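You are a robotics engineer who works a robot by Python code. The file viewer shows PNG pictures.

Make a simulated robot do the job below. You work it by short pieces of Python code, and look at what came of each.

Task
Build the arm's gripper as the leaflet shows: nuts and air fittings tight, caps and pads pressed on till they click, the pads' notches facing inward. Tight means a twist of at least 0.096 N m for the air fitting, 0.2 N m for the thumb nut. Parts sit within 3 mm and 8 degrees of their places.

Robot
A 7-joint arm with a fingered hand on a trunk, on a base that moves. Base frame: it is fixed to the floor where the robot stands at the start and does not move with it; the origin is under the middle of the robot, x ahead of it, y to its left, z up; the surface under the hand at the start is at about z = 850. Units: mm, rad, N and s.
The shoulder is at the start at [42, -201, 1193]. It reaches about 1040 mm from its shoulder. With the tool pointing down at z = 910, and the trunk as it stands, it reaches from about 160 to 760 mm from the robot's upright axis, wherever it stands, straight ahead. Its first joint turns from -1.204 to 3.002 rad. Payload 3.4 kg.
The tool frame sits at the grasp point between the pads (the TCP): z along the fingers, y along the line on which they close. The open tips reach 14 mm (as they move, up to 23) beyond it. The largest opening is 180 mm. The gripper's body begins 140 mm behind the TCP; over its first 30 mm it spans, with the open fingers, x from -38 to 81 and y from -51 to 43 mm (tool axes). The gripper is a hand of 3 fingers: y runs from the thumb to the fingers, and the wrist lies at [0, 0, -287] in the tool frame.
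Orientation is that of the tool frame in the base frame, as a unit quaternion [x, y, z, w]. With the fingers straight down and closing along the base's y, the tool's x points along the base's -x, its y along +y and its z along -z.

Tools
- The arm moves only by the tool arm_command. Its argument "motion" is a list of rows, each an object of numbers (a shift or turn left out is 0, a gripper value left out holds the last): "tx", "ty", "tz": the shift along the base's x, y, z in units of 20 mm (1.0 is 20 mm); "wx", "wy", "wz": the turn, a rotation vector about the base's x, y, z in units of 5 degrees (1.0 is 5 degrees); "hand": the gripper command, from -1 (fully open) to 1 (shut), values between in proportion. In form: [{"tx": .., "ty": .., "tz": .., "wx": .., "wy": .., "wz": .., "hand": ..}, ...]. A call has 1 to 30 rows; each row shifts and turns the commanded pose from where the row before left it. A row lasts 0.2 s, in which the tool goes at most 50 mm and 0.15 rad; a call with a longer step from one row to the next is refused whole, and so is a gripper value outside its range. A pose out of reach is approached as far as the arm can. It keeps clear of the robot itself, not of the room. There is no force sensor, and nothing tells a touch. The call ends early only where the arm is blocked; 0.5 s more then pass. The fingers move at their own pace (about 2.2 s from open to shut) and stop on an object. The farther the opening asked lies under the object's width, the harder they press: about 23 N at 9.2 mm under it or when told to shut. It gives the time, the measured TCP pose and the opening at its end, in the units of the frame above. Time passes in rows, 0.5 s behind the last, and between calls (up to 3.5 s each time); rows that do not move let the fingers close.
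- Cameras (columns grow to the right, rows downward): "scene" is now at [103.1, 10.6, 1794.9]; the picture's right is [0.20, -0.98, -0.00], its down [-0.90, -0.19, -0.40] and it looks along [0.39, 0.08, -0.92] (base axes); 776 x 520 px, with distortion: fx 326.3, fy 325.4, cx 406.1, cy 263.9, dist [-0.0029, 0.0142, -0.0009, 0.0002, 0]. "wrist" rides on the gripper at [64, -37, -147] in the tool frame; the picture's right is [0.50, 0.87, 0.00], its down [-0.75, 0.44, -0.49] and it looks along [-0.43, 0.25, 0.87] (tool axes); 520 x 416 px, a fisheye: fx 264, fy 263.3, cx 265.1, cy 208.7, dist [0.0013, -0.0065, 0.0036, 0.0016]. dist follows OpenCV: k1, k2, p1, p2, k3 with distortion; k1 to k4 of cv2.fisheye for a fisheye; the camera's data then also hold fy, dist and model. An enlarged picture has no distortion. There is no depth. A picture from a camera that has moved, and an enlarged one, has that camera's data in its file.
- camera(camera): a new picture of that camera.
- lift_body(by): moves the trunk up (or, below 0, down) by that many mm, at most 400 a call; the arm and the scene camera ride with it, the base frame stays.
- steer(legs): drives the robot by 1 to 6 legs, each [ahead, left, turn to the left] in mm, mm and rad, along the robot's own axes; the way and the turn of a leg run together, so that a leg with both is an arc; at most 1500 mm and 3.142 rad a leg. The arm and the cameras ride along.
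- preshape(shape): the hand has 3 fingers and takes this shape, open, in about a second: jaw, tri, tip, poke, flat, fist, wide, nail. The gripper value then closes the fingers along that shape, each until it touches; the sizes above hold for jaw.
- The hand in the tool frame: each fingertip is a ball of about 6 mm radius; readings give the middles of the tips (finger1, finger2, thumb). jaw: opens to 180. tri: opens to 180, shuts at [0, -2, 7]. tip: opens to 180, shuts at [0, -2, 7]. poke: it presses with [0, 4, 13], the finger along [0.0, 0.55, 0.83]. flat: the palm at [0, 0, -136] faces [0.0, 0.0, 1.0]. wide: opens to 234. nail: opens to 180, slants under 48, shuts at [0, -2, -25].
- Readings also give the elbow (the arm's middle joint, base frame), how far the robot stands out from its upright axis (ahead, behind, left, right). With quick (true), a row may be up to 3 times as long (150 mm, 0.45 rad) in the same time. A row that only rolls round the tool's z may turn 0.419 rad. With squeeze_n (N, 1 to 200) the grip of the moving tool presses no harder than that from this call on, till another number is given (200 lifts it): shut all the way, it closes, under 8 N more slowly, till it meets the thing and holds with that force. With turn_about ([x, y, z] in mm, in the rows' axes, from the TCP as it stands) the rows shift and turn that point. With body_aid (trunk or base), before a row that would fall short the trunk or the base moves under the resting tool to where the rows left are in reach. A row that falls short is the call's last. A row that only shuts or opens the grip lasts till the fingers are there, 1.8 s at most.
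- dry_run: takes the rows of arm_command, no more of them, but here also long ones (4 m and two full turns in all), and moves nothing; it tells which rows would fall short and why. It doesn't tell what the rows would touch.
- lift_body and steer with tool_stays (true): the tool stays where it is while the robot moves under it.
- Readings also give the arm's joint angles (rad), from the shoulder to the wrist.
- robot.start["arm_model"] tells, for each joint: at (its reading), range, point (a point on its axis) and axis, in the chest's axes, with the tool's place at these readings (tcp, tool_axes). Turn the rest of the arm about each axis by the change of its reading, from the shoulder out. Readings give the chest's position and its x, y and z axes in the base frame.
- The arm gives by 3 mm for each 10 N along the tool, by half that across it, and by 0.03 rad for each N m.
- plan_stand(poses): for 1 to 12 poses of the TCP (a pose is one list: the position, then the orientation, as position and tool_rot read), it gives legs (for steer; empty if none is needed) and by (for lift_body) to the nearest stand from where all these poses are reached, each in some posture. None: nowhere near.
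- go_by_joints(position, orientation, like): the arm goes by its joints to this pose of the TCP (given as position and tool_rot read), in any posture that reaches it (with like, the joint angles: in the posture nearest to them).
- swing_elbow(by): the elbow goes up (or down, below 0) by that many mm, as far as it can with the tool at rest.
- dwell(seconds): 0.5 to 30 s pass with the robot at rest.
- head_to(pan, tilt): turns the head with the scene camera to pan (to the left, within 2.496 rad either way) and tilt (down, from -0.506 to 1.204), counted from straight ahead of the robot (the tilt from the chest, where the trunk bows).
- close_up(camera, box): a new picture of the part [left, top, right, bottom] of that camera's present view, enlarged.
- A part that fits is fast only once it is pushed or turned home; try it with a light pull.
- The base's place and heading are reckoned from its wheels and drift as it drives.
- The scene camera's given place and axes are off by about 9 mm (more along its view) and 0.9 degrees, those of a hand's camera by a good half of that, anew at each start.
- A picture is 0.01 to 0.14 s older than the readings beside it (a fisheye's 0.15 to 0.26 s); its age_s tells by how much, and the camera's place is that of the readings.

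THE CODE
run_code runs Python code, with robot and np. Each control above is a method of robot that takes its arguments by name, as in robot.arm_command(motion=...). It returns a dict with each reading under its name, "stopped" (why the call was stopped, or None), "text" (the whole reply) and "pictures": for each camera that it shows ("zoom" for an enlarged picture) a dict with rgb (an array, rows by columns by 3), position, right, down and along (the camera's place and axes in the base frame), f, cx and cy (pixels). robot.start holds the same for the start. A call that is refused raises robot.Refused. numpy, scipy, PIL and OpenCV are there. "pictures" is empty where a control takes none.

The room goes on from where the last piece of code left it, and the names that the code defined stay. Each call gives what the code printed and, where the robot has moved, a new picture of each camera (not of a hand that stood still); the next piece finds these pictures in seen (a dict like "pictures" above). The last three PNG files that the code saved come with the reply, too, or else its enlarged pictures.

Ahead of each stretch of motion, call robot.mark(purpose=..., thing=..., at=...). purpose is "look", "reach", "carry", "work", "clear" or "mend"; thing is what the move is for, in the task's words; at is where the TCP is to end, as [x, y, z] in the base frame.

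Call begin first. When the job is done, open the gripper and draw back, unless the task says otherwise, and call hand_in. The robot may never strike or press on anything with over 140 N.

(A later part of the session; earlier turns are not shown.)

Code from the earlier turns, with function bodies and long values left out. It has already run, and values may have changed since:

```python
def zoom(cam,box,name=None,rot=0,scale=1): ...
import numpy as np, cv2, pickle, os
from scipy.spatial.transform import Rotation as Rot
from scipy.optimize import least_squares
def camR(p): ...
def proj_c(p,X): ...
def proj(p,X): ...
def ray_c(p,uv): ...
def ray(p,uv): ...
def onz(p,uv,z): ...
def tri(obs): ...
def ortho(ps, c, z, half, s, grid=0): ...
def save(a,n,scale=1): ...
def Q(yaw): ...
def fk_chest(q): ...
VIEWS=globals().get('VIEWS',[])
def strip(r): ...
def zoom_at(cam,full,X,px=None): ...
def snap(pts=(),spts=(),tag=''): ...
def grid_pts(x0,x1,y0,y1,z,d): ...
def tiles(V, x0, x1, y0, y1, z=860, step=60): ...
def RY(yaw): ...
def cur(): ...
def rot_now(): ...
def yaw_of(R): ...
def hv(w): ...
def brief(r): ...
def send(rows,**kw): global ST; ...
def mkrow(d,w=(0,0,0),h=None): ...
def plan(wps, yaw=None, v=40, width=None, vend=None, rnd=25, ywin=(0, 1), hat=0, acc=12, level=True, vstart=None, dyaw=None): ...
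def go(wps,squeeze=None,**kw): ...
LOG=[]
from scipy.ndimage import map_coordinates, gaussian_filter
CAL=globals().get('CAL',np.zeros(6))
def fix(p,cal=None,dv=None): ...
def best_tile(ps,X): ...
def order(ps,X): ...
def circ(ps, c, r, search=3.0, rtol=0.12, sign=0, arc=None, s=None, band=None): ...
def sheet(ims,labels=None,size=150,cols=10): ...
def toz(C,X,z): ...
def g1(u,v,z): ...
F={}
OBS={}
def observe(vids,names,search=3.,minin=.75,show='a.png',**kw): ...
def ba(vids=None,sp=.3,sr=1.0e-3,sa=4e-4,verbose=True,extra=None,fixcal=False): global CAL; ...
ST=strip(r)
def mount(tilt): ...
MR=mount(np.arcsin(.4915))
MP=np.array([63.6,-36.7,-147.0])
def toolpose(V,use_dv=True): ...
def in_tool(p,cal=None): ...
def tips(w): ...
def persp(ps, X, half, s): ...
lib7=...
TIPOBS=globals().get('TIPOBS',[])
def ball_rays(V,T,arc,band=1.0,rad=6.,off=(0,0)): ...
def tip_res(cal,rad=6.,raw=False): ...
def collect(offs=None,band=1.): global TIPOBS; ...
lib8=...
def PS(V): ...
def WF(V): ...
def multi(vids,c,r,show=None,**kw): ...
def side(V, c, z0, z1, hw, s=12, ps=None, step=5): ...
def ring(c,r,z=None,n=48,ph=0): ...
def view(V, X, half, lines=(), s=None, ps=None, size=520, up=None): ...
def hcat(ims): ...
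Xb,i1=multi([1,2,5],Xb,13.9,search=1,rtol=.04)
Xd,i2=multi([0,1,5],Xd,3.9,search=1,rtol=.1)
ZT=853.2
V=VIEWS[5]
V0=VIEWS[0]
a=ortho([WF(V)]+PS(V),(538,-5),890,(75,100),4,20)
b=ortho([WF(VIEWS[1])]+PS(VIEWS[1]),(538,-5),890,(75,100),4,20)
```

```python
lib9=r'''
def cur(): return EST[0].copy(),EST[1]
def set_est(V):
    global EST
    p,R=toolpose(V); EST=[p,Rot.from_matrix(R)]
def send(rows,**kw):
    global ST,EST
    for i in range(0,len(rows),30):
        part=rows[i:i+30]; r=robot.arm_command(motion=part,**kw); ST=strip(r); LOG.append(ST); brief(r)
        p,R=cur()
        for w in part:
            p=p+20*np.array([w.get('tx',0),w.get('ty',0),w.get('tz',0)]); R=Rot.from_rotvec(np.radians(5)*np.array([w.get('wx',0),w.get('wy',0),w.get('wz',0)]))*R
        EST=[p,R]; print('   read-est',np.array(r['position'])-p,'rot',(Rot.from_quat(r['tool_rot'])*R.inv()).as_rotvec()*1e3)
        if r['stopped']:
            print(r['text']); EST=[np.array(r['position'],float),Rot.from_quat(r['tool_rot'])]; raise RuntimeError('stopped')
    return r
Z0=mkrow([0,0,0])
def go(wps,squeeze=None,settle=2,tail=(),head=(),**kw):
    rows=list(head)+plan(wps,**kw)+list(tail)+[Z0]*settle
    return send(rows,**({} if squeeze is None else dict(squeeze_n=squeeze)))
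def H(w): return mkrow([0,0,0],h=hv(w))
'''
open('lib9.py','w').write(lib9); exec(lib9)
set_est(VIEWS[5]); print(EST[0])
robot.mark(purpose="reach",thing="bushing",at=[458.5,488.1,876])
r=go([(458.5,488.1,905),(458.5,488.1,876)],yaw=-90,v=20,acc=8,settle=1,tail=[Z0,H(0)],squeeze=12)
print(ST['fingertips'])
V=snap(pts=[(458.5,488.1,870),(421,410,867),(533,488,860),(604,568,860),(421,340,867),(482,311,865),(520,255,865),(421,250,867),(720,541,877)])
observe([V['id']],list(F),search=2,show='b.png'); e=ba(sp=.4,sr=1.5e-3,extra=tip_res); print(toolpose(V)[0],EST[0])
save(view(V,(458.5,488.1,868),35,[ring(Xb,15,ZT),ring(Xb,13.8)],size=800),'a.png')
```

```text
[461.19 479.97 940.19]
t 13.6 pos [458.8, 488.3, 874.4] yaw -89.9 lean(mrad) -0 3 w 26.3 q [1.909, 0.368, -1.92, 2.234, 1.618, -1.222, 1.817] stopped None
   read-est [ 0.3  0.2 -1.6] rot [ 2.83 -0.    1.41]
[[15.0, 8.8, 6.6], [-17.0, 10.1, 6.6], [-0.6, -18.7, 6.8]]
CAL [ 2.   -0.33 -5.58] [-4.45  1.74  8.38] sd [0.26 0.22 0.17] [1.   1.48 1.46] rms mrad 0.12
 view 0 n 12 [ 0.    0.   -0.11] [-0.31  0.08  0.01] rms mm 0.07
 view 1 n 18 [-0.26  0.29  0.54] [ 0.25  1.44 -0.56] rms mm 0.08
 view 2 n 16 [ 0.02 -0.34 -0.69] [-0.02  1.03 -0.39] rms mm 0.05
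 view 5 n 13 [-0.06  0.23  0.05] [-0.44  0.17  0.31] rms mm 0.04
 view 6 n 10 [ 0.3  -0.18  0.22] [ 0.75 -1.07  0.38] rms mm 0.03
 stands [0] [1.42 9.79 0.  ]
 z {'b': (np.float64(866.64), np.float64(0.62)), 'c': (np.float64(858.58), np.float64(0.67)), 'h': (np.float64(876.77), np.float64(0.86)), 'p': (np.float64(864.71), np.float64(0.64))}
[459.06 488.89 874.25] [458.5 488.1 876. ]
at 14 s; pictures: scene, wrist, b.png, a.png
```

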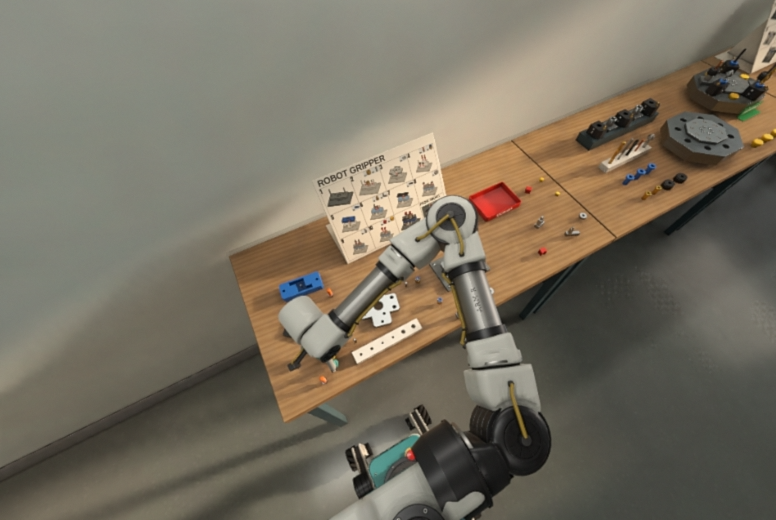

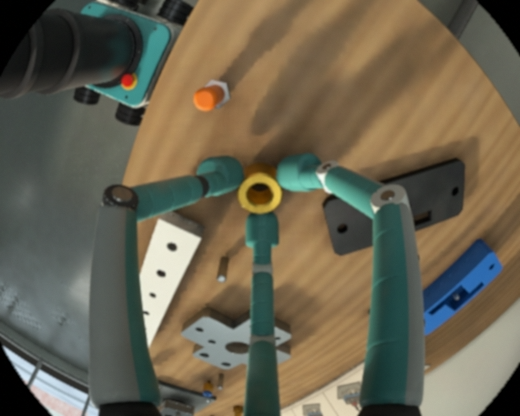

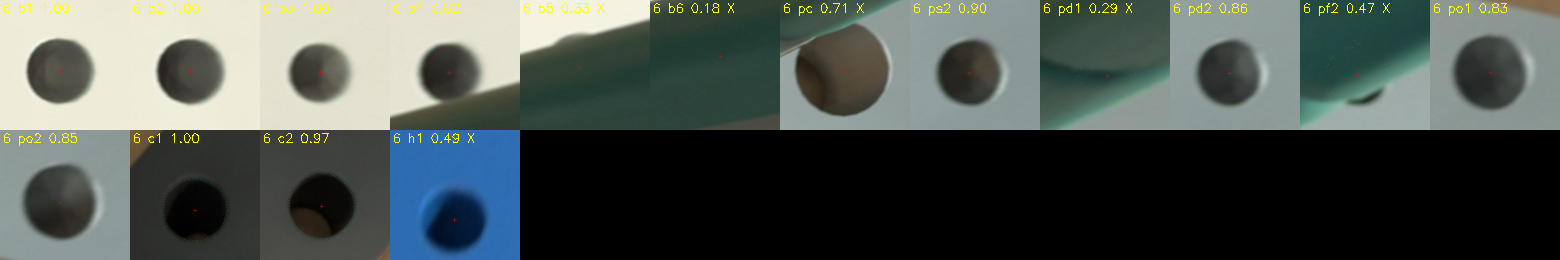

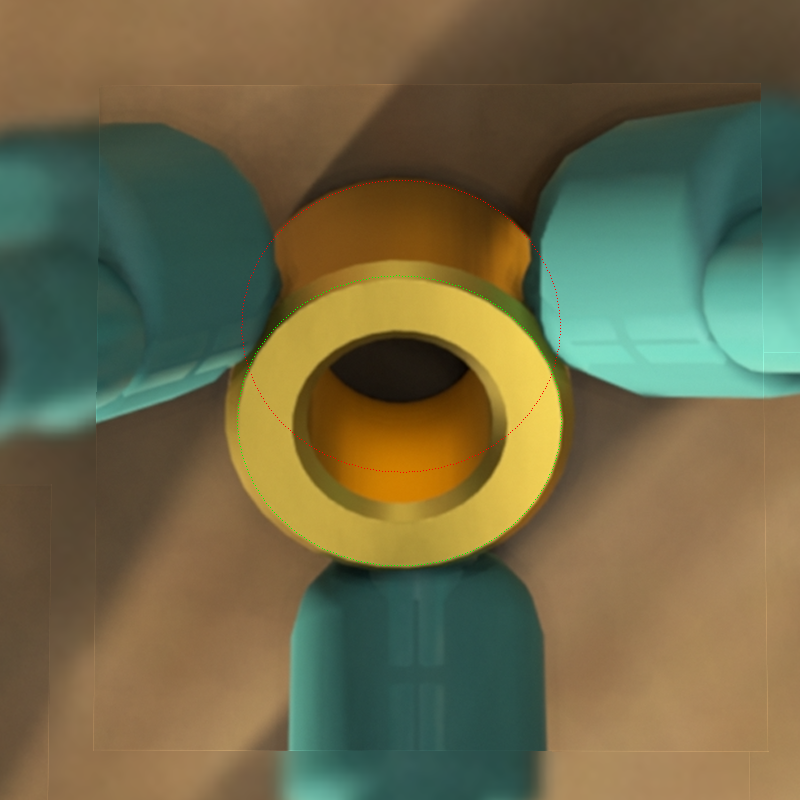

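```python
lib10=r'''
def t2w(V,X): p,R=toolpose(V); return p+np.array(X,float)@R.T
def w2t(V,X): p,R=toolpose(V); return (np.array(X,float)-p)@R
def heldc(V,Xt,r,rtrue=None,**kw):
    # a level circle on the held part, guessed at Xt (tool frame); returns its place at the guessed height, and by its size
    c=t2w(V,Xt); ps=PS(V); o=circ(ps,c,r,**kw); C=ps[0]['position']; X2=C+(o['c']-C)*((rtrue or r)/o['r'])
    print('held: at guessed height',w2t(V,o['c']),'r %.3f inl %.2f'%(o['r'],o['inl']),'by size',w2t(V,X2))
    return o
'''
open('lib10.py','w').write(lib10); exec(lib10)
Xb,_=multi([1,2,5,6],Xb,13.8,search=1,rtol=.03)
o=heldc(V,w2t(V,Xb),13.8,search=1,rtol=.03); HB=w2t(V,o['c']); RB=o['r']
set_est(V)
robot.mark(purpose="carry",thing="bushing",at=[534.5,-5,905])
r=go([(459,488.9,945),(520,120,1005),(534.5,-5,1000)],yaw=-30,ywin=(.15,.95),rnd=60,v=45)
print(ST['fingertips'])
V=snap(pts=[t2w(V,HB)*0+EST[0]]); tiles(V,480,670,-110,200,z=885,step=65); print(len(V['wz']))
o=heldc(V,HB,RB,search=2,rtol=.03)
save(ortho([WF(V)]+PS(V),(560,20),895,(110,170),4,20),'a.png')
```

```text
X [458.18 488.32 873.86] res [0.19 0.13 0.26 0.27] [(1, array([458.2 , 488.04]), 'r 13.83', np.float64(0.94)), (2, array([458.16, 488.26]), 'r 13.80', np.float64(0.93)), (5, array([458.09, 488.28]), 'r 13.72', np.float64(0.86)), (6, array([458.63, 487.93]), 'r 13.68', np.float64(0.85))]
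held: at guessed height [-0.63 -0.61  0.38] r 13.686 inl 0.86 by size [-1.2  -0.31  1.65]
t 17.5 pos [534.3, -4.5, 1000.2] yaw -30.0 lean(mrad) -2 -6 w 26.7 q [2.122, 1.354, -1.836, 1.963, 1.731, -1.723, -0.436] stopped None
   read-est [-0.2  0.5  0.2] rot [-5.79  1.55 -0.31]
[[13.9, 8.0, 7.3], [-17.5, 9.3, 6.7], [-0.6, -18.7, 6.8]]
16
held: at guessed height [-2.01 -0.34  0.38] r 13.720 inl 1.00 by size [-1.83 -0.43 -0.  ]
at 18 s; pictures: scene, wrist, a.png
```

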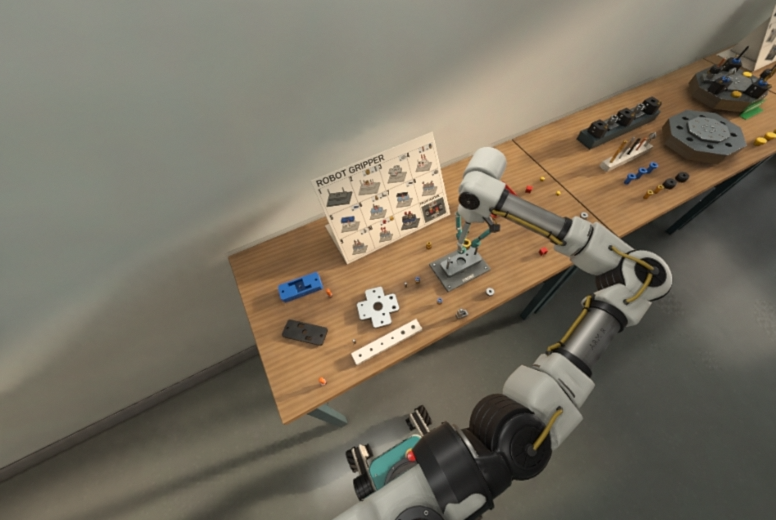

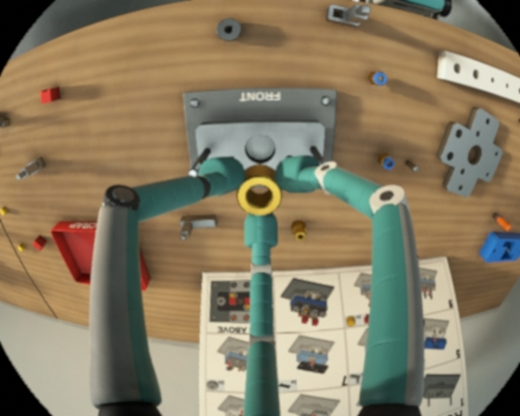

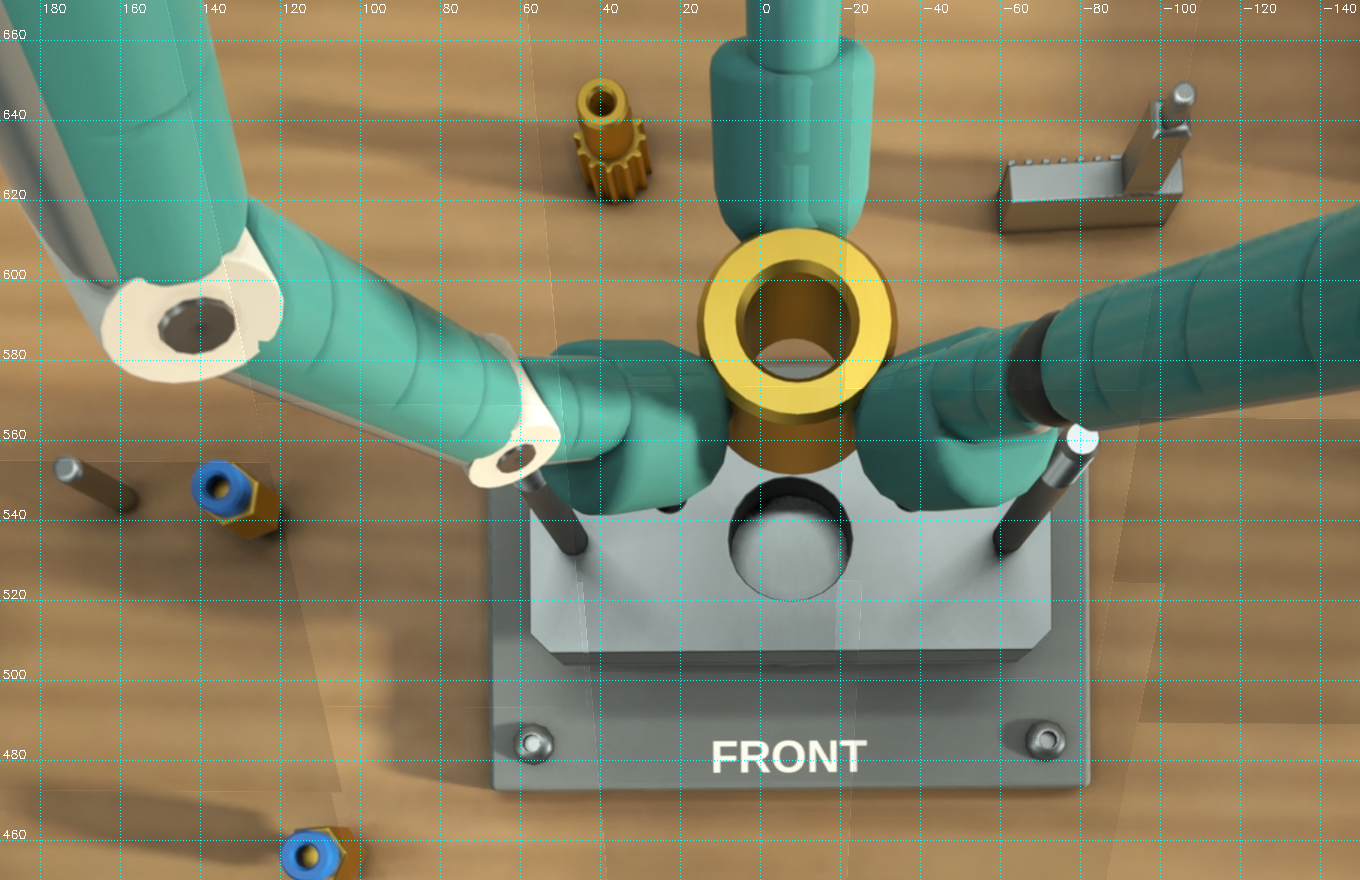

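```python
lib11=r'''
def poly(P,d=1.5,closed=True,gap=.8):
    P=np.array(P,float); out=[]
    for i in range(len(P) if closed else len(P)-1):
        a,b=P[i],P[(i+1)%len(P)]; L=np.linalg.norm(b-a); out.append(seg(a,b,max(2,int(round(L/d))),gap))
    return np.vstack(out)
def seg(a,b,n,gap=.5):
    a=np.array(a,float);b=np.array(b,float);L=np.linalg.norm(b-a);t=(b-a)/L; s=np.linspace(min(gap,L/3),L-min(gap,L/3),n)
    return np.c_[a+s[:,None]*t,np.tile(t,(n,1))]
def polyn(P,ns,closed=True,gap=.8):
    P=np.array(P,float); return np.vstack([seg(P[i],P[(i+1)%len(P)],ns[i%len(ns)],gap) for i in range(len(P) if closed else len(P)-1) if ns[i%len(ns)]])
def arc(c,r,n=40,a0=0,a1=360):
    a=np.radians(a0+(a1-a0)*(np.arange(n)+.5)/n); return np.stack([c[0]+r*np.cos(a),c[1]+r*np.sin(a),np.full(n,float(c[2])),-np.sin(a),np.cos(a),0*a],1)
def octa(a,b,c,z): return [(a,b-c,z),(a-c,b,z),(-a+c,b,z),(-a,b-c,z),(-a,-b+c,z),(-a+c,-b,z),(a-c,-b,z),(a,-b+c,z)]
def poseR(q): return (Rot.from_rotvec([q.get('rx',0)*1e-3,q.get('ry',0)*1e-3,0])*Rot.from_euler('z',q.get('yaw',0),degrees=True)).as_matrix()
def pos(q): return np.array([q['x'],q['y'],q['z']],float)
def place(fn,q,C):
    R=poseR(q); o=pos(q); E=fn(q,(C-o)@R); return np.c_[o+E[:,:3]@R.T,E[:,3:6]@R.T]
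def az(Cl,c=(0,0)): return np.degrees(np.arctan2(Cl[1]-c[1],Cl[0]-c[0]))
def silh(Cl,r,z0,z1,n=8,c=(0,0)):
    D=np.hypot(Cl[0]-c[0],Cl[1]-c[1]); a=np.radians(az(Cl,c)); b=np.arccos(min(r/D,1))
    return np.vstack([seg((c[0]+r*np.cos(a+k*b),c[1]+r*np.sin(a+k*b),z0),(c[0]+r*np.cos(a+k*b),c[1]+r*np.sin(a+k*b),z1),n,0) for k in (1,-1)])
def near(Cl,r,z,n=16,c=(0,0),w=75): return arc((c[0],c[1],z),r,n,az(Cl,c)-w,az(Cl,c)+w)
def far(Cl,r,z,n=16,c=(0,0),w=80): return arc((c[0],c[1],z),r,n,az(Cl,c)+180-w,az(Cl,c)+180+w)
_BL={}
def blurred(p):
    k=id(p['rgb'])
    if k not in _BL:
        if len(_BL)>120: _BL.clear()
        _BL[k]=(cv2.GaussianBlur(p['rgb'].astype(np.float32),(0,0),.9),p['rgb'])
    return _BL[k][0]
def search(ps,E,band,thr=4.,occ=None):
    C=ps[0]['position']; X=E[:,:3]; a=X-C; L=np.linalg.norm(a,axis=1); a/=L[:,None]; n=np.cross(a,E[:,3:6]); n/=np.maximum(np.linalg.norm(n,axis=1,keepdims=True),1e-9)
    mg=[]
    for p in ps:
        uv=proj(p,X); h,w=p['rgb'].shape[:2]; mg.append(np.minimum(np.minimum(uv[:,0],w-1-uv[:,0]),np.minimum(uv[:,1],h-1-uv[:,1])))
    mg=np.array(mg); bi=mg.argmax(0); S=np.zeros(len(X)); ok=np.zeros(len(X),bool); ST_=np.zeros(len(X))
    for j in set(bi):
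        m=(bi==j)&(mg[j]>6); p=ps[j]
        if not m.any(): continue
        g=blurred(p); px=np.median(L[m])/p['f']*np.median((a[m]@p['along']))**1.5; b=max(band,1.6*px); t=np.arange(-b-3*px,b+3.01*px,px/4)
        uv=proj(p,X[m][:,None]+t[None,:,None]*n[m][:,None]); I=np.stack([map_coordinates(g[...,k],[uv[...,1],uv[...,0]],order=1,mode='nearest') for k in range(3)],-1)
        G=np.linalg.norm(I[:,8:]-I[:,:-8],axis=-1); tt=t[4:-4]; G=gaussian_filter(G,(0,1.5))
        pk=np.zeros(G.shape,bool); pk[:,1:-1]=(G[:,1:-1]>G[:,:-2])&(G[:,1:-1]>=G[:,2:]); pk&=(np.abs(tt)<=b)[None]
        sc=np.where(pk,G*np.exp(-.5*(tt/b)**2*1.5),0); k=sc.argmax(1); i=np.arange(len(k)); k=np.clip(k,1,G.shape[1]-2)
        den=G[i,k-1]-2*G[i,k]+G[i,k+1]; s=tt[k]+np.where(den<0,.5*(G[i,k-1]-G[i,k+1])/np.minimum(den,-1e-9),0)*px/4
        teal=np.zeros(len(k),bool)
        for kk in (np.clip(k+4-10,0,len(t)-1),np.clip(k+4+10,0,len(t)-1)):
            c=I[i,kk]; teal|=(c[:,1]>1.3*c[:,0]+3)&(c[:,2]<1.18*c[:,1])&(c[:,1]>28)
        S[m]=s; ST_[m]=G[i,k]; ok[m]=(sc[i,k]>0)&(G[i,k]>thr)&~teal
    if occ is not None: ok&=~occ(X,C)
    return X+S[:,None]*n,n,ok,ST_
def cylocc(cyls):
    def f(X,C):
        out=np.zeros(len(X),bool)
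        for cx,cy,r,z0,z1 in cyls:
            for z in np.linspace(z0,z1,max(2,int((z1-z0)/1.5))):
                Y=C+(X-C)*((z-C[2])/(X[:,2]-C[2]))[:,None]; out|=(np.hypot(Y[:,0]-cx,Y[:,1]-cy)<r)&(z>X[:,2]+.5)
        return out
    return f
def fit(pss,fn,q,free,bands=(2,1,.5,.35),sig=.06,occ=None,wts=None,verbose=True,thr=4.,extra=None):
    # free: name -> prior sd about the start value
    q=dict(q); names=list(free); x0=np.array([q.get(k,0.) for k in names],float); sd=np.array([free[k] for k in names],float); x=x0.copy(); wts=wts or [1]*len(pss)
    mk=lambda x:{**q,**dict(zip(names,x))}
    for b in bands:
        D=[search(ps,place(fn,mk(x),ps[0]['position']),b,thr,occ) for ps in pss]; fs=max(sig*1.5,b/5)
        def raw(x): return [((place(fn,mk(x),ps[0]['position'])[:,:3]-Y)*n).sum(1) for ps,(Y,n,ok,s) in zip(pss,D)]
        def f(x):
            e=np.concatenate([(r/np.sqrt(1+(r/fs)**2)*w)[d[2]] for r,d,w in zip(raw(x),D,wts)])/sig/3
            return np.r_[e,(x-x0)/sd,extra(mk(x)) if extra else []]
        s=least_squares(f,x,x_scale='jac'); x=s.x
    cov=np.sqrt(np.diag(np.linalg.pinv(s.jac.T@s.jac))); q=mk(x); rs=raw(x)
    q['_pts']=[(d[0],d[2]&(np.abs(r)<.2),d[2]) for r,d in zip(rs,D)]
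    if verbose: print(' '.join('%s=%.2f(%.2f)'%(k,v,c) for k,v,c in zip(names,x,cov)),'| inl',['%d/%d %.2f'%(p[1].sum(),len(p[1]),np.sqrt(np.mean(r[p[1]]**2)) if p[1].any() else 9) for p,r in zip(q['_pts'],rs)])
    return q
def clean(q): return {k:v for k,v in q.items() if k[0]!='_'}
def show(ps,X,half,items=(),size=520,full=None):
    # items: (fn,q) pairs; dots on the model's edges
    X=np.array(X,float); s=size/2/half; pp=([full] if full is not None else [])+sorted(ps,key=lambda p:-np.linalg.norm(proj(p,X)-np.array(p['rgb'].shape[1::-1])/2))[-12:]
    im,e1,e2=persp(pp,X,half,s); C=ps[0]['position']; a=np.cross(e1,e2); cols=[(255,0,0),(0,255,0),(0,255,255),(255,0,255),(255,255,0)]
    for i,(fn,q) in enumerate(items):
        d=place(fn,q,C)[:,:3]-C; G=C+d*(((X-C)@a)/(d@a))[:,None]-X
        for u,v in zip((G@e1+half)*s-.5,(G@e2+half)*s-.5):
            if 0<=u<size and 0<=v<size: cv2.circle(im,(int(round(u*8)),int(round(v*8))),7,cols[i%5],-1,cv2.LINE_AA,3)
    return im
def moved(p,Rm,t):
    q=dict(p); q['position']=Rm@p['position']+t; q['right'],q['down'],q['along']=(Rm@camR(p)).T; return q
def rel(qa,qb):
    # the rigid map that takes pose qa to pose qb
    Rm=poseR(qb)@poseR(qa).T; return Rm,pos(qb)-Rm@pos(qa)
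def m_fix(q,Cl):
    return np.vstack([polyn(octa(q['a'],q['b'],q['ch'],0),[4,50,4,50][:0]+[4,24,4,56,4,24,4,56]),arc((0,0,0),q['rc'],48),arc((q['dx'],30,0),4.5,20),arc((q['dx'],-30,0),4.5,20),
        arc((0,54,q['hs']),q['rs'],16),arc((0,-54,q['hs']),q['rs'],16)])
'''
open('lib11.py','w').write(lib11); exec(lib11)
V7=V; V7['s']=robot.camera(camera='scene')['pictures']['scene']; V7['sz']=[zoom_at('scene',V7['s'],X) for X in ((534,-5,900),(534,-5,990))]
tiles(V7,410,600,220,380,z=865,step=70)
observe([7],list(F),search=3,show=None); e=ba(sp=.4,sr=1.5e-3,extra=tip_res)
q0=dict(x=534.8,y=-6.5,z=895.5,yaw=.3,a=28,b=65,ch=5,rc=15.5,dx=11,hs=62,rs=3.6)
for vi in (7,0,1,5):
    q=fit([PS(VIEWS[vi]) if vi in(7,0,5) else [WF(VIEWS[vi])]],m_fix,q0,dict(x=3,y=3,z=3,yaw=2,hs=3,rs=.5,rc=.3,dx=1,a=1,ch=1),bands=(3,2,1,.5,.4))
    if vi==7: q7=q
    if vi==0: qv0=q
save(hcat([show(PS(V7),(534,-5,895),90,[(m_fix,q7)],800),show(PS(V0),(534,-5,895),90,[(m_fix,qv0)],800)]),'a.png')
save(hcat([p['rgb'] for p in V7['sz']]),'b.png')
```

```text
CAL [ 2.07 -0.29 -5.56] [-4.27  1.47  7.68] sd [0.2  0.2  0.16] [0.92 1.1  1.07] rms mrad 0.14
 view 0 n 12 [0.   0.   0.02] [ 0.19 -0.09  0.01] rms mm 0.07
 view 1 n 18 [-0.26  0.35  0.66] [ 0.3   1.4  -0.41] rms mm 0.09
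 view 2 n 16 [ 0.04 -0.35 -0.66] [-0.07  0.84 -0.3 ] rms mm 0.05
 view 5 n 13 [-0.02  0.16  0.02] [-0.58 -0.02  0.39] rms mm 0.04
 view 6 n 10 [ 0.33 -0.27  0.13] [ 0.69 -1.15  0.43] rms mm 0.03
 view 7 n 9 [-0.1   0.12 -0.17] [-0.24  0.7   0.27] rms mm 0.07
 stands [0] [1.59 9.18 0.  ]
 z {'b': (np.float64(866.43), np.float64(0.46)), 'c': (np.float64(858.25), np.float64(0.53)), 'h': (np.float64(876.41), np.float64(0.75)), 'p': (np.float64(864.46), np.float64(0.45))}
x=534.69(0.07) y=-7.57(0.03) z=895.03(0.14) yaw=0.47(0.04) hs=62.97(0.32) rs=3.10(0.10) rc=15.57(0.04) dx=11.27(0.11) a=27.63(0.07) ch=4.81(0.10) | inl ['169/296 0.06']
x=534.97(0.05) y=-7.24(0.06) z=893.70(0.23) yaw=0.39(0.03) hs=62.48(0.26) rs=3.24(0.07) rc=15.45(0.05) dx=11.07(0.09) a=27.74(0.02) ch=4.85(0.09) | inl ['236/296 0.06']
x=534.69(0.81) y=-6.02(1.99) z=894.36(1.89) yaw=0.55(0.64) hs=62.00(3.00) rs=3.60(0.50) rc=15.50(0.30) dx=11.60(0.70) a=27.40(0.70) ch=5.24(0.35) | inl ['10/296 0.07']
x=533.76(0.16) y=-2.69(0.76) z=896.06(0.28) yaw=0.44(0.05) hs=62.21(0.13) rs=3.41(0.14) rc=15.42(0.16) dx=11.72(0.14) a=28.09(0.05) ch=5.75(0.23) | inl ['181/296 0.07']
at 18 s; pictures: a.png, b.png
```

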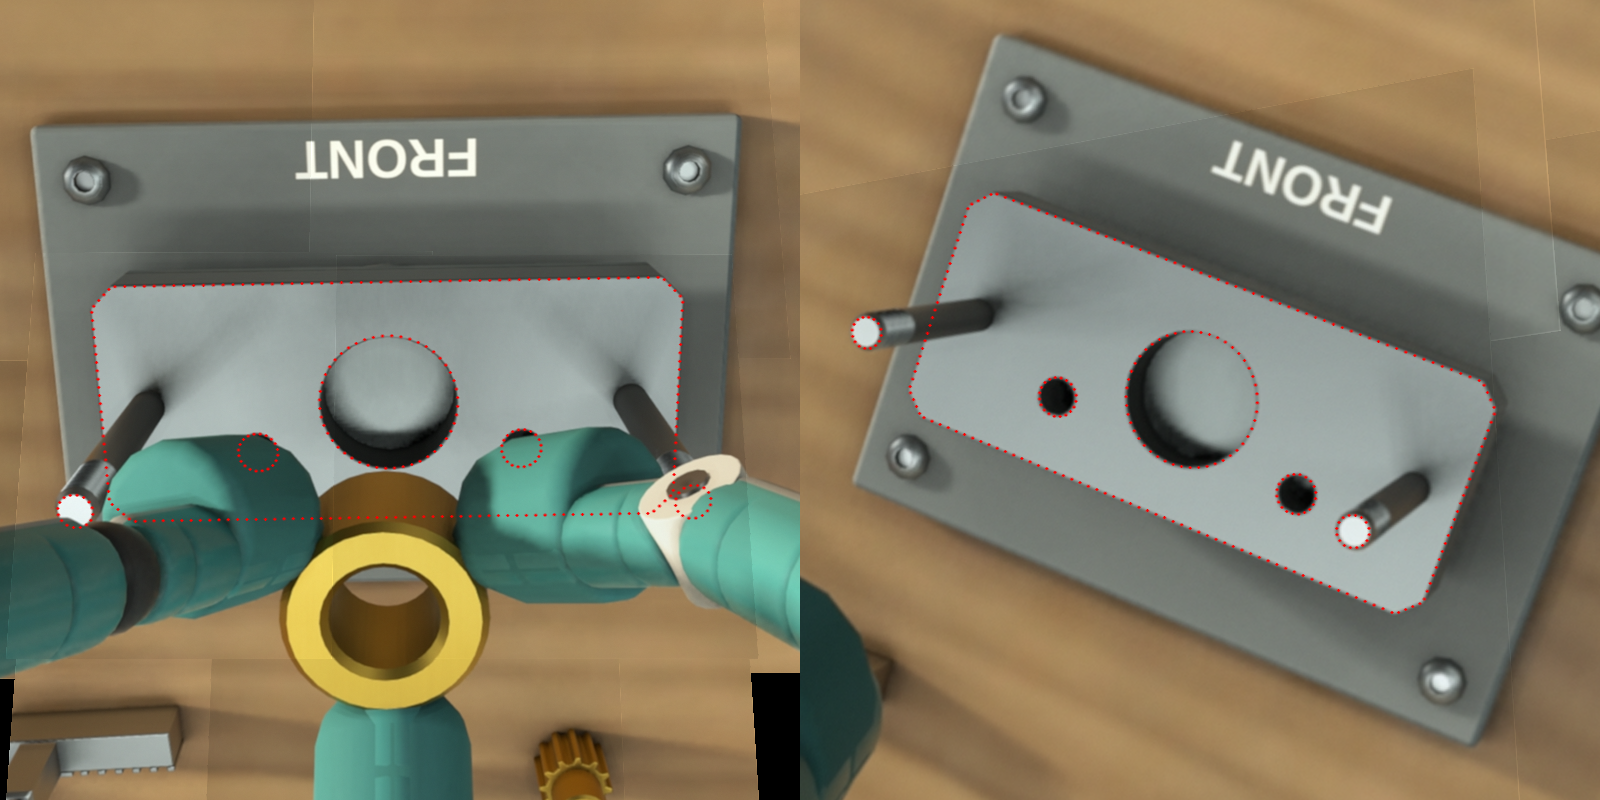

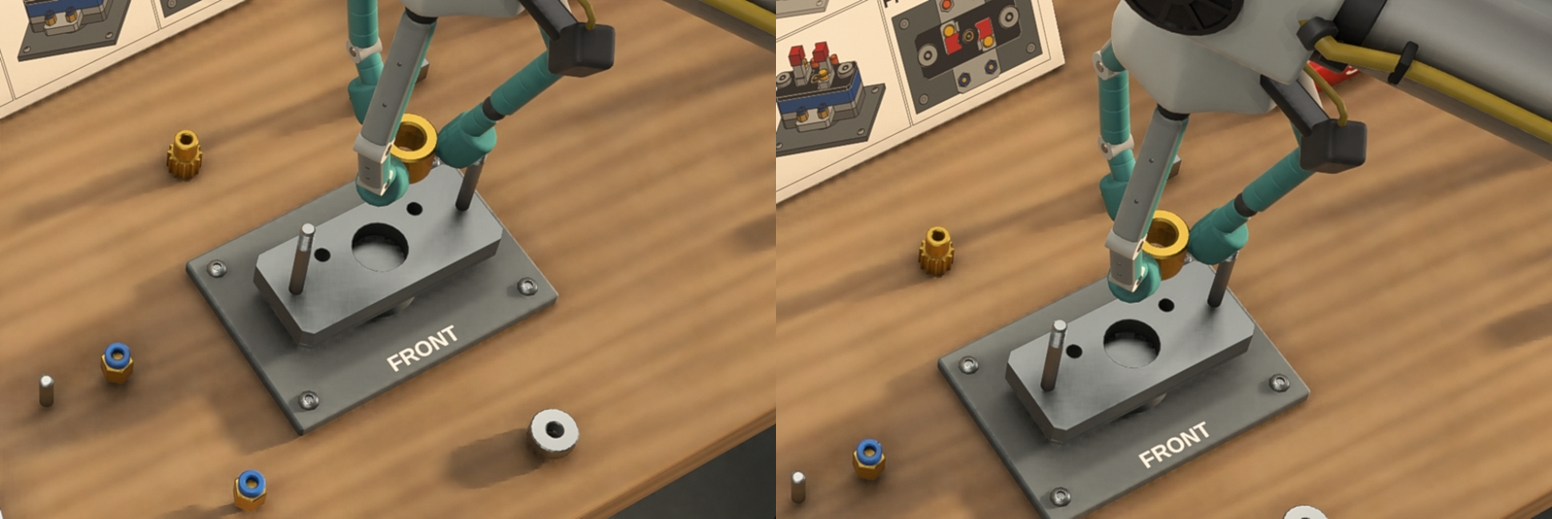

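```python
FX=fit([PS(V7),PS(V0),PS(VIEWS[5])],m_fix,clean(q7),dict(x=3,y=3,z=3,yaw=2,hs=3,rs=.5,rc=.3,dx=1,a=1,b=1,ch=1),bands=(1.5,1,.5,.4),wts=[1,.6,.3]); FX=clean(FX)
def m_bush(q,Cl): return np.vstack([arc((0,0,0),q['r1'],48),arc((0,0,0),q['r2'],36),near(Cl,15,-q['h'],20,w=55),near(Cl,15,-1.2,16,w=50)])
qb=dict(x=458.3,y=488.2,z=873.5,r1=13.75,r2=8.9,h=20.5)
qb=fit([PS(VIEWS[i]) for i in (0,1,2,5)],m_bush,qb,dict(x=2,y=2,z=2,r1=.3,r2=.5,h=2),bands=(1,.6,.4))
S7=V7['sz']; qs=fit([S7],m_fix,{**FX,'x':FX['x']+0,'y':FX['y']},dict(x=20,y=20,yaw=2),bands=(12,8,5,3,2,1),thr=15)
save(show(S7,pos(FX),90,[(m_fix,qs)],800),'b.png')
X=t2w(V7,[-2,-.4,.3]); qh=fit([PS(V7)],m_bush,{**clean(qb),'x':X[0],'y':X[1],'z':X[2]},dict(x=2,y=2,z=1,rx=20,ry=20),bands=(1,.6,.4)); print(w2t(V7,pos(qh)))
save(show(PS(V7),X,25,[(m_bush,qh)],600),'a.png')
```

```text
x=534.92(0.04) y=-7.59(0.03) z=894.15(0.12) yaw=0.46(0.03) hs=63.25(0.29) rs=3.22(0.08) rc=15.61(0.04) dx=11.31(0.11) a=27.70(0.03) b=65.22(0.04) ch=4.82(0.10) | inl ['163/296 0.06', '170/296 0.10', '56/296 0.09']
x=458.27(0.02) y=488.02(0.02) z=872.60(0.05) r1=13.82(0.02) r2=9.12(0.03) h=21.12(0.14) | inl ['95/120 0.08', '65/120 0.10', '103/120 0.08', '112/120 0.06']
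x=544.30(0.02) y=-8.35(0.04) yaw=0.70(0.04) | inl ['109/296 0.07']
x=535.53(0.12) y=-6.67(0.03) z=1000.28(0.26) rx=2.21(5.85) ry=5.32(3.33) | inl ['108/120 0.03']
[-2.36 -0.15  1.07]
at 18 s; pictures: b.png, a.png
```

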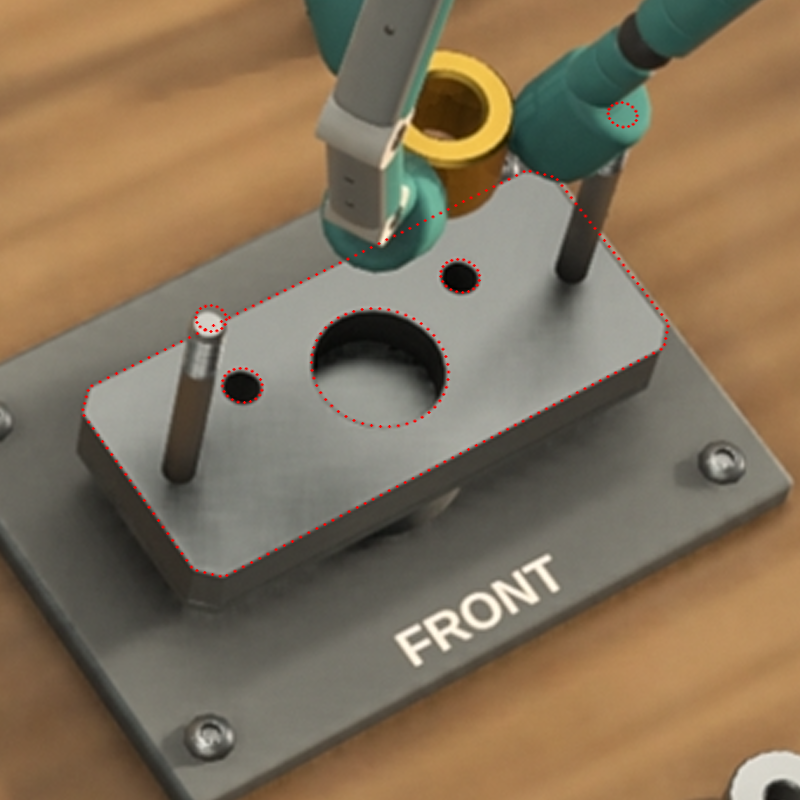

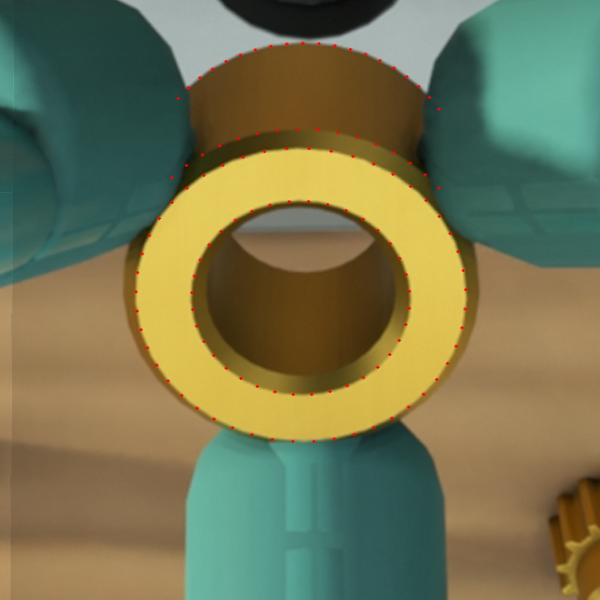

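```python
lib12=r'''
def Rdv(V,Rm,t):
    # move a view's camera by a rigid map
    dv=V.get('dv'); dv=np.zeros(6) if dv is None else dv
    C=np.array(V['w']['position'])+dv[:3]; V['dv']=np.r_[Rm@C+t-V['w']['position'],(Rot.from_matrix(Rm)*Rot.from_rotvec(dv[3:])).as_rotvec()]
def anchor(V,fn,Q,bands=(2,1,.5,.35),occ=None,sd=(1.5,1.5,1,.2,1.2)):
    q=fit([PS(V)],fn,Q,dict(x=sd[0],y=sd[1],z=sd[2],yaw=sd[3],rx=sd[4],ry=sd[4]),bands=bands,occ=occ); Rdv(V,*rel(q,Q)); set_est(V); return q
SM=globals().get('SM',[np.eye(3),np.zeros(3)])
def anchor_s(V,fn,Q,bands=(3,2,1,.8),occ=None,sd=(2,2,2,.3,2)):
    global SM
    ps=[moved(p,*SM) for p in V['sz']]
    q=fit([ps],fn,Q,dict(x=sd[0],y=sd[1],z=sd[2],yaw=sd[3],rx=sd[4],ry=sd[4]),bands=bands,occ=occ,sig=.1,thr=8); Rm,t=rel(q,Q); SM=[Rm@SM[0],Rm@SM[1]+t]
    V['SS']=[moved(p,*SM) for p in V['sz']]; return V['SS']
def to_tool(V,q):
    p,R=toolpose(V); return (R.T@(pos(q)-p),R.T@poseR(q))
def mkq(q,X,R):
    y=np.degrees(np.arctan2(R[1,0]-R[0,1],R[0,0]+R[1,1])); rv=(Rot.from_matrix(R)*Rot.from_euler('z',-y,degrees=True)).as_rotvec()*1e3
    return {**clean(q),'x':X[0],'y':X[1],'z':X[2],'yaw':y,'rx':rv[0],'ry':rv[1]}
def from_tool(V,h,q):
    p,R=toolpose(V); return mkq(q,p+R@h[0],R@h[1])
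def aim(h,X,yaw): return np.array(X,float)-RY(yaw).as_matrix()@h[0]
def fxw(x,y,z=0): return pos(FX)+poseR(FX)@np.array([x,y,z],float)
def ring_pts(c,r,z=None): return [np.array([c[0]+a*r[0],c[1]+b*r[1],c[2] if z is None else z]) for a,b in ((-1,-1),(-1,1),(1,-1),(1,1))]
'''
open('lib12.py','w').write(lib12); exec(lib12)
FX.update(rx=0,ry=0)
SM=list(rel(qs,FX)); SS=anchor_s(V7,m_fix,FX,sd=(10,10,15,1,15)); SS=anchor_s(V7,m_fix,FX,bands=(1,.8),sd=(10,10,15,1,15))
anchor(V7,m_fix,FX)
qh=fit([PS(V7)],m_bush,clean(qh),dict(x=2,y=2,z=1,rx=20,ry=20),bands=(1,.6,.4)); hB=to_tool(V7,qh)
qh2=fit([SS],m_bush,clean(qh),dict(x=2,y=2),bands=(2,1,.8),sig=.1)
r=go([aim(hB,fxw(0,0,27),-30)],yaw=-30,v=22,acc=8)
V=snap(pts=[EST[0]-[0,0,10]],spts=[fxw(0,0,10)]); tiles(V,505,565,-75,60,z=894,step=70); print(len(V['wz']),toolpose(V)[0],EST[0])
bo=cylocc([(EST[0][0],EST[0][1],18,900,922)])
anchor(V,m_fix,FX,occ=bo); SS=anchor_s(V,m_fix,FX,occ=bo)
qh=fit([PS(V)],m_bush,from_tool(V,hB,qh),dict(x=2,y=2,z=1,rx=20,ry=20),bands=(1,.6,.4))
qh=fit([PS(V),SS],m_bush,clean(qh),dict(x=2,y=2,z=1,rx=20,ry=20),bands=(1,.6,.4),wts=[1,.6]); print(pos(qh)-pos(FX),to_tool(V,qh)[0])
save(hcat([show(PS(V),fxw(0,0,10),50,[(m_fix,FX),(m_bush,qh)],780),show(SS,fxw(0,0,10),50,[(m_fix,FX),(m_bush,qh)],780)]),'a.png')
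```

```text
x=538.62(0.57) y=-10.99(0.60) z=885.33(1.32) yaw=0.48(0.11) rx=1.48(3.50) ry=-5.88(3.02) | inl ['186/296 0.07']
x=535.40(0.52) y=-8.09(0.56) z=893.06(1.22) yaw=0.41(0.11) rx=-2.73(3.29) ry=-3.29(3.04) | inl ['187/296 0.07']
x=534.93(0.03) y=-7.59(0.03) z=894.15(0.12) yaw=0.47(0.04) rx=-0.04(1.02) ry=-0.06(1.03) | inl ['163/296 0.06']
x=535.56(0.12) y=-6.67(0.03) z=1000.20(0.25) rx=2.43(5.81) ry=5.66(3.29) | inl ['108/120 0.03']
x=536.56(0.07) y=-7.42(0.08) | inl ['65/120 0.09']
t 19.9 pos [532.8, -5.6, 921.2] yaw -30.0 lean(mrad) -2 -8 w 26.4 q [2.004, 1.381, -1.916, 1.997, 1.627, -1.557, -0.438] stopped None
   read-est [-0.12  0.68 -1.1 ] rot [-7.73  2.07 -0.31]
10 [533.47  -7.24 922.77] [532.92  -6.28 922.3 ]
x=534.91(0.06) y=-5.94(0.07) z=895.06(0.13) yaw=0.36(0.04) rx=0.39(1.04) ry=-0.34(1.13) | inl ['139/296 0.06']
x=535.00(0.30) y=-7.56(0.31) z=894.19(0.70) yaw=0.48(0.07) rx=-0.56(1.57) ry=0.01(1.60) | inl ['152/296 0.06']
x=535.43(0.12) y=-9.85(0.03) z=920.66(0.25) rx=-1.66(6.26) ry=6.46(3.39) | inl ['105/120 0.03']
x=535.48(0.10) y=-9.85(0.03) z=920.57(0.21) rx=-1.52(6.15) ry=6.72(3.34) | inl ['106/120 0.03', '46/120 0.12']
[ 0.55 -2.26 26.41] [-2.19  0.15  1.3 ]
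at 20 s; pictures: scene, wrist, a.png
```

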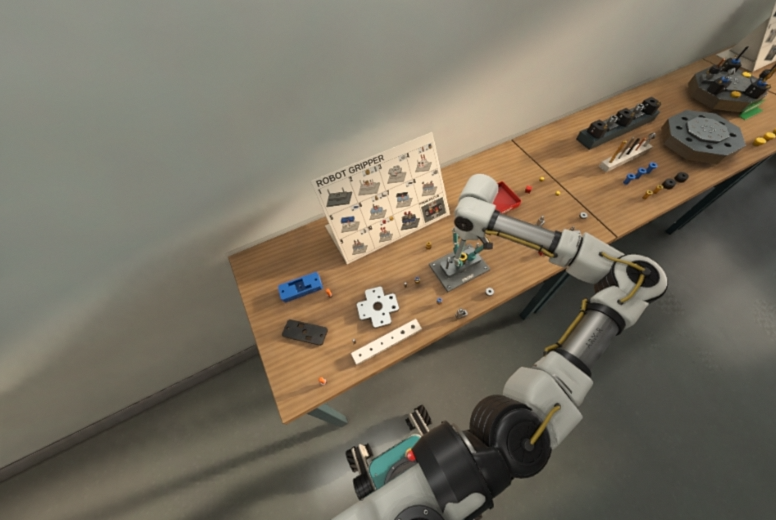

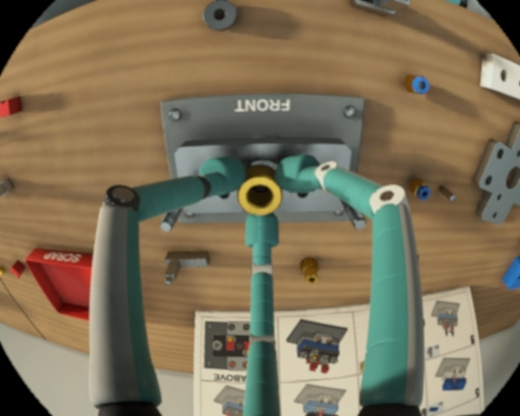

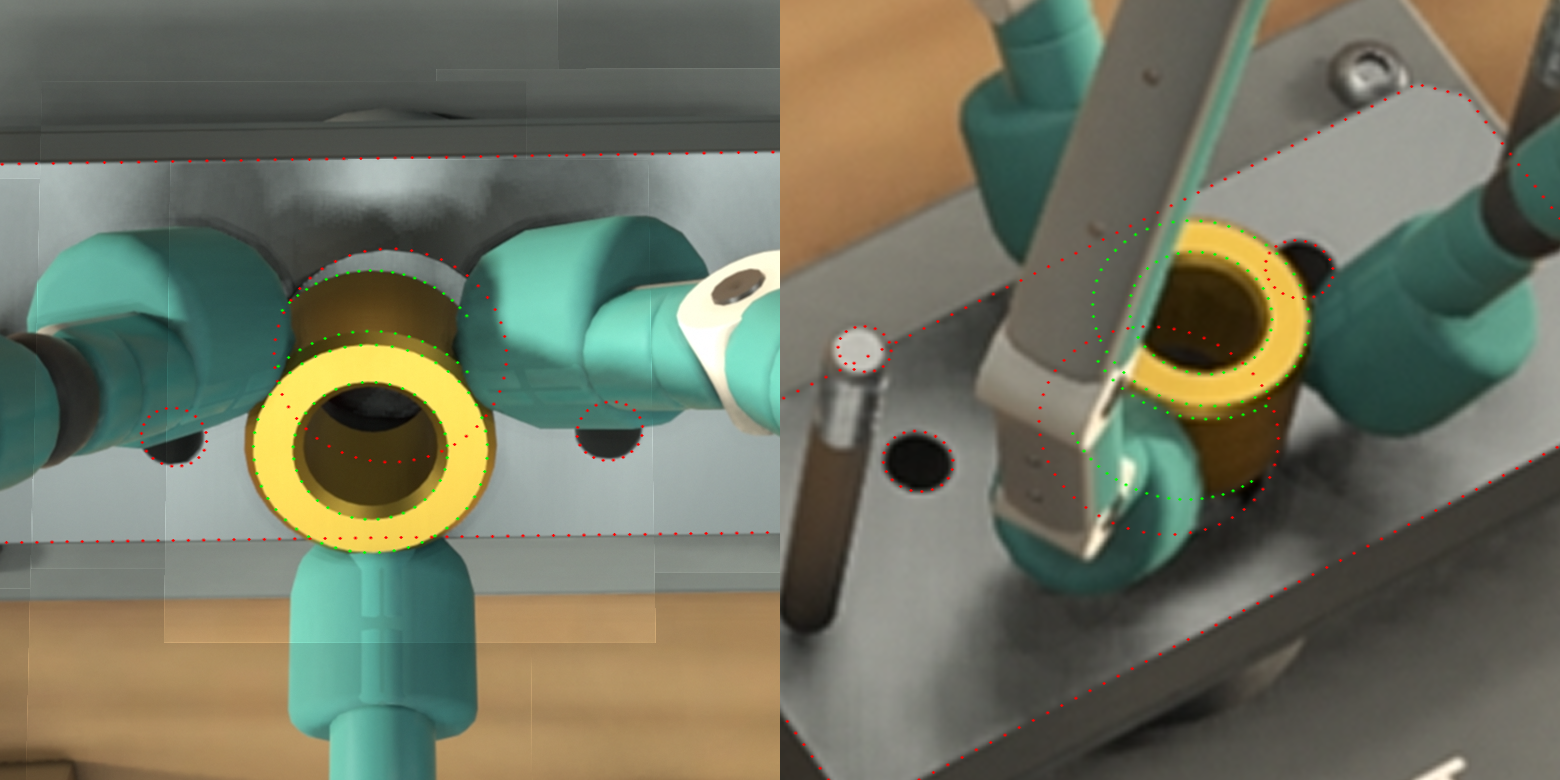

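```python
def desc(p,R): 
    R=Rot.from_matrix(R) if not isinstance(R,Rot) else R
    y=yaw_of(R); return '%s yaw %.2f tilt %s'%(np.array(p),y,((R*RY(y).inv()).as_rotvec()*1e3)[:2])
for V_ in VIEWS[5:]:
    print(V_['id'],'read',desc(V_['st']['position'],Rot.from_quat(V_['st']['tool_rot'])),'| cam',desc(*toolpose(V_,False)),'| fit',desc(*toolpose(V_)))
    s=V_['st']; Rc=np.array(s['chest axes']).T; p,R,_=fk_chest(s['joint angles']); print('   fk',desc(np.array(s['chest position'])+Rc@p,Rc@R),s['chest position'],s['robot x, y, heading'],s['trunk travel left (down, up)'])
```

```text
5 read [460.6 480.2 941.2] yaw -90.00 tilt [-1.41 -1.41] | cam [460.99 479.85 939.85] yaw -89.97 tilt [-1.79 -1.07] | fit [461.   479.94 939.91] yaw -89.95 tilt [-2.36 -1.09]
   fk [457.63 482.1  940.99] yaw -89.96 tilt [-4.03 -4.1 ] [64.2, 450.0, 1193.6] [36.1, 454.0, 0.002] [-300.0, 242.0]
6 read [458.8 488.3 874.4] yaw -89.92 tilt [2.83 0.  ] | cam [458.58 488.94 874.04] yaw -89.90 tilt [ 3.24 -1.19] | fit [459.11 488.79 874.17] yaw -89.88 tilt [ 3.93 -2.34]
   fk [454.88 491.72 874.84] yaw -90.01 tilt [ 1.93 -2.57] [63.7, 451.1, 1195.0] [36.0, 454.0, 0.002] [-300.0, 242.0]
7 read [ 534.3   -4.5 1000.2] yaw -30.02 tilt [-5.79  1.55] | cam [ 533.76   -5.47 1001.57] yaw -30.01 tilt [-2.29  0.46] | fit [ 533.56   -5.36 1001.35] yaw -30.01 tilt [-2.49  1.23]
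   fk [ 530.57   -3.29 1004.06] yaw -30.11 tilt [-6.42 -2.43] [65.1, 446.4, 1191.2] [36.0, 454.0, 0.002] [-300.0, 242.0]
8 read [532.8  -5.6 921.2] yaw -30.02 tilt [-7.73  2.07] | cam [533.47  -7.24 922.77] yaw -30.10 tilt [-2.69  0.37] | fit [533.5   -8.88 921.87] yaw -30.00 tilt [-3.09  0.71]
   fk [527.88  -4.62 924.58] yaw -30.14 tilt [-5.26 -1.25] [62.8, 446.5, 1192.5] [36.1, 454.0, 0.002] [-300.0, 242.0]
at 20 s; pictures: none, as the robot has not moved
```

```python
def nudge(d,n=None,settle=2,rot=(0,0,0),**kw):
    d=np.array(d,float); n=n or max(1,int(np.ceil(np.linalg.norm(d)/3)))
    return send([mkrow(d/n,np.array(rot)/n)]*n+[Z0]*settle,**kw)
def look_fix(h,fn,q,occ=None,free=None,tfn=None,TQ=None,half=50,zc=10,scene=True,ws=.6,tl=(505,565,-75,60),bands=(1,.6,.4),at=None):
    tfn=tfn or m_fix; TQ=TQ or FX
    e0=EST[0].copy(); V=snap(pts=[EST[0]-[0,0,10]],spts=[fxw(0,0,zc)] if scene else []); tiles(V,*tl,z=TQ['z'],step=70)
    anchor(V,tfn,TQ,occ=occ,bands=(3,2,1,.5,.35)); print('tool',desc(*toolpose(V)),'vs est',toolpose(V)[0]-e0,'vs cam',toolpose(V)[0]-toolpose(V,False)[0])
    pss=[PS(V)]
    if scene: pss.append(anchor_s(V,tfn,TQ,occ=occ))
    items=[(tfn,TQ)]
    if fn is not None:
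        free=free or dict(x=2,y=2,z=1,rx=20,ry=20)
        q=fit(pss[:1],fn,from_tool(V,h,q),free,bands=bands)
        if scene: q=fit(pss,fn,clean(q),free,bands=(.6,.4),wts=[1,ws])
        print('part in fixture',(pos(q)-pos(FX))@poseR(FX),'in tool',to_tool(V,q)[0]); items.append((fn,q))
    c=fxw(0,0,zc) if at is None else at
    save(hcat([show(ps,c,half,items,780,full=WF(V) if i==0 else None) for i,ps in enumerate(pss)]),'a.png')
    return V,q
hB=to_tool(V,qh); d=fxw(0,0,23.5)-pos(qh); print(d)
nudge(d)
V,qh=look_fix(hB,m_bush,qh,occ=bo)
```

```text
[-0.55  2.26 -2.91]
t 20.9 pos [532.9, -3.0, 919.8] yaw -30.0 lean(mrad) -2 -6 w 26.7 q [1.998, 1.379, -1.918, 2.002, 1.623, -1.552, -0.433] stopped None
   read-est [-0.05  3.62  0.85] rot [-2.71  0.84 -0.3 ]
x=534.12(0.05) y=-6.09(0.05) z=895.53(0.10) yaw=0.44(0.04) rx=0.24(1.06) ry=-0.71(1.03) | inl ['147/296 0.06']
tool [532.93  -6.66 919.22] yaw -30.04 tilt [-5.46  0.83] vs est [-0.02 -0.04  0.27] vs cam [ 0.82 -1.49 -1.37]
x=535.01(0.30) y=-7.67(0.31) z=893.96(0.70) yaw=0.46(0.07) rx=-0.44(1.57) ry=0.06(1.59) | inl ['151/296 0.06']
x=534.92(0.12) y=-7.48(0.03) z=918.05(0.25) rx=-14.38(5.75) ry=9.84(3.28) | inl ['107/120 0.03']
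x=534.93(0.10) y=-7.47(0.03) z=918.03(0.21) rx=-15.97(5.50) ry=10.17(3.20) | inl ['107/120 0.03', '33/120 0.12']
part in fixture [ 0.01  0.11 23.88] in tool [-2.14  0.3   1.19]
at 21 s; pictures: scene, wrist, a.png
```

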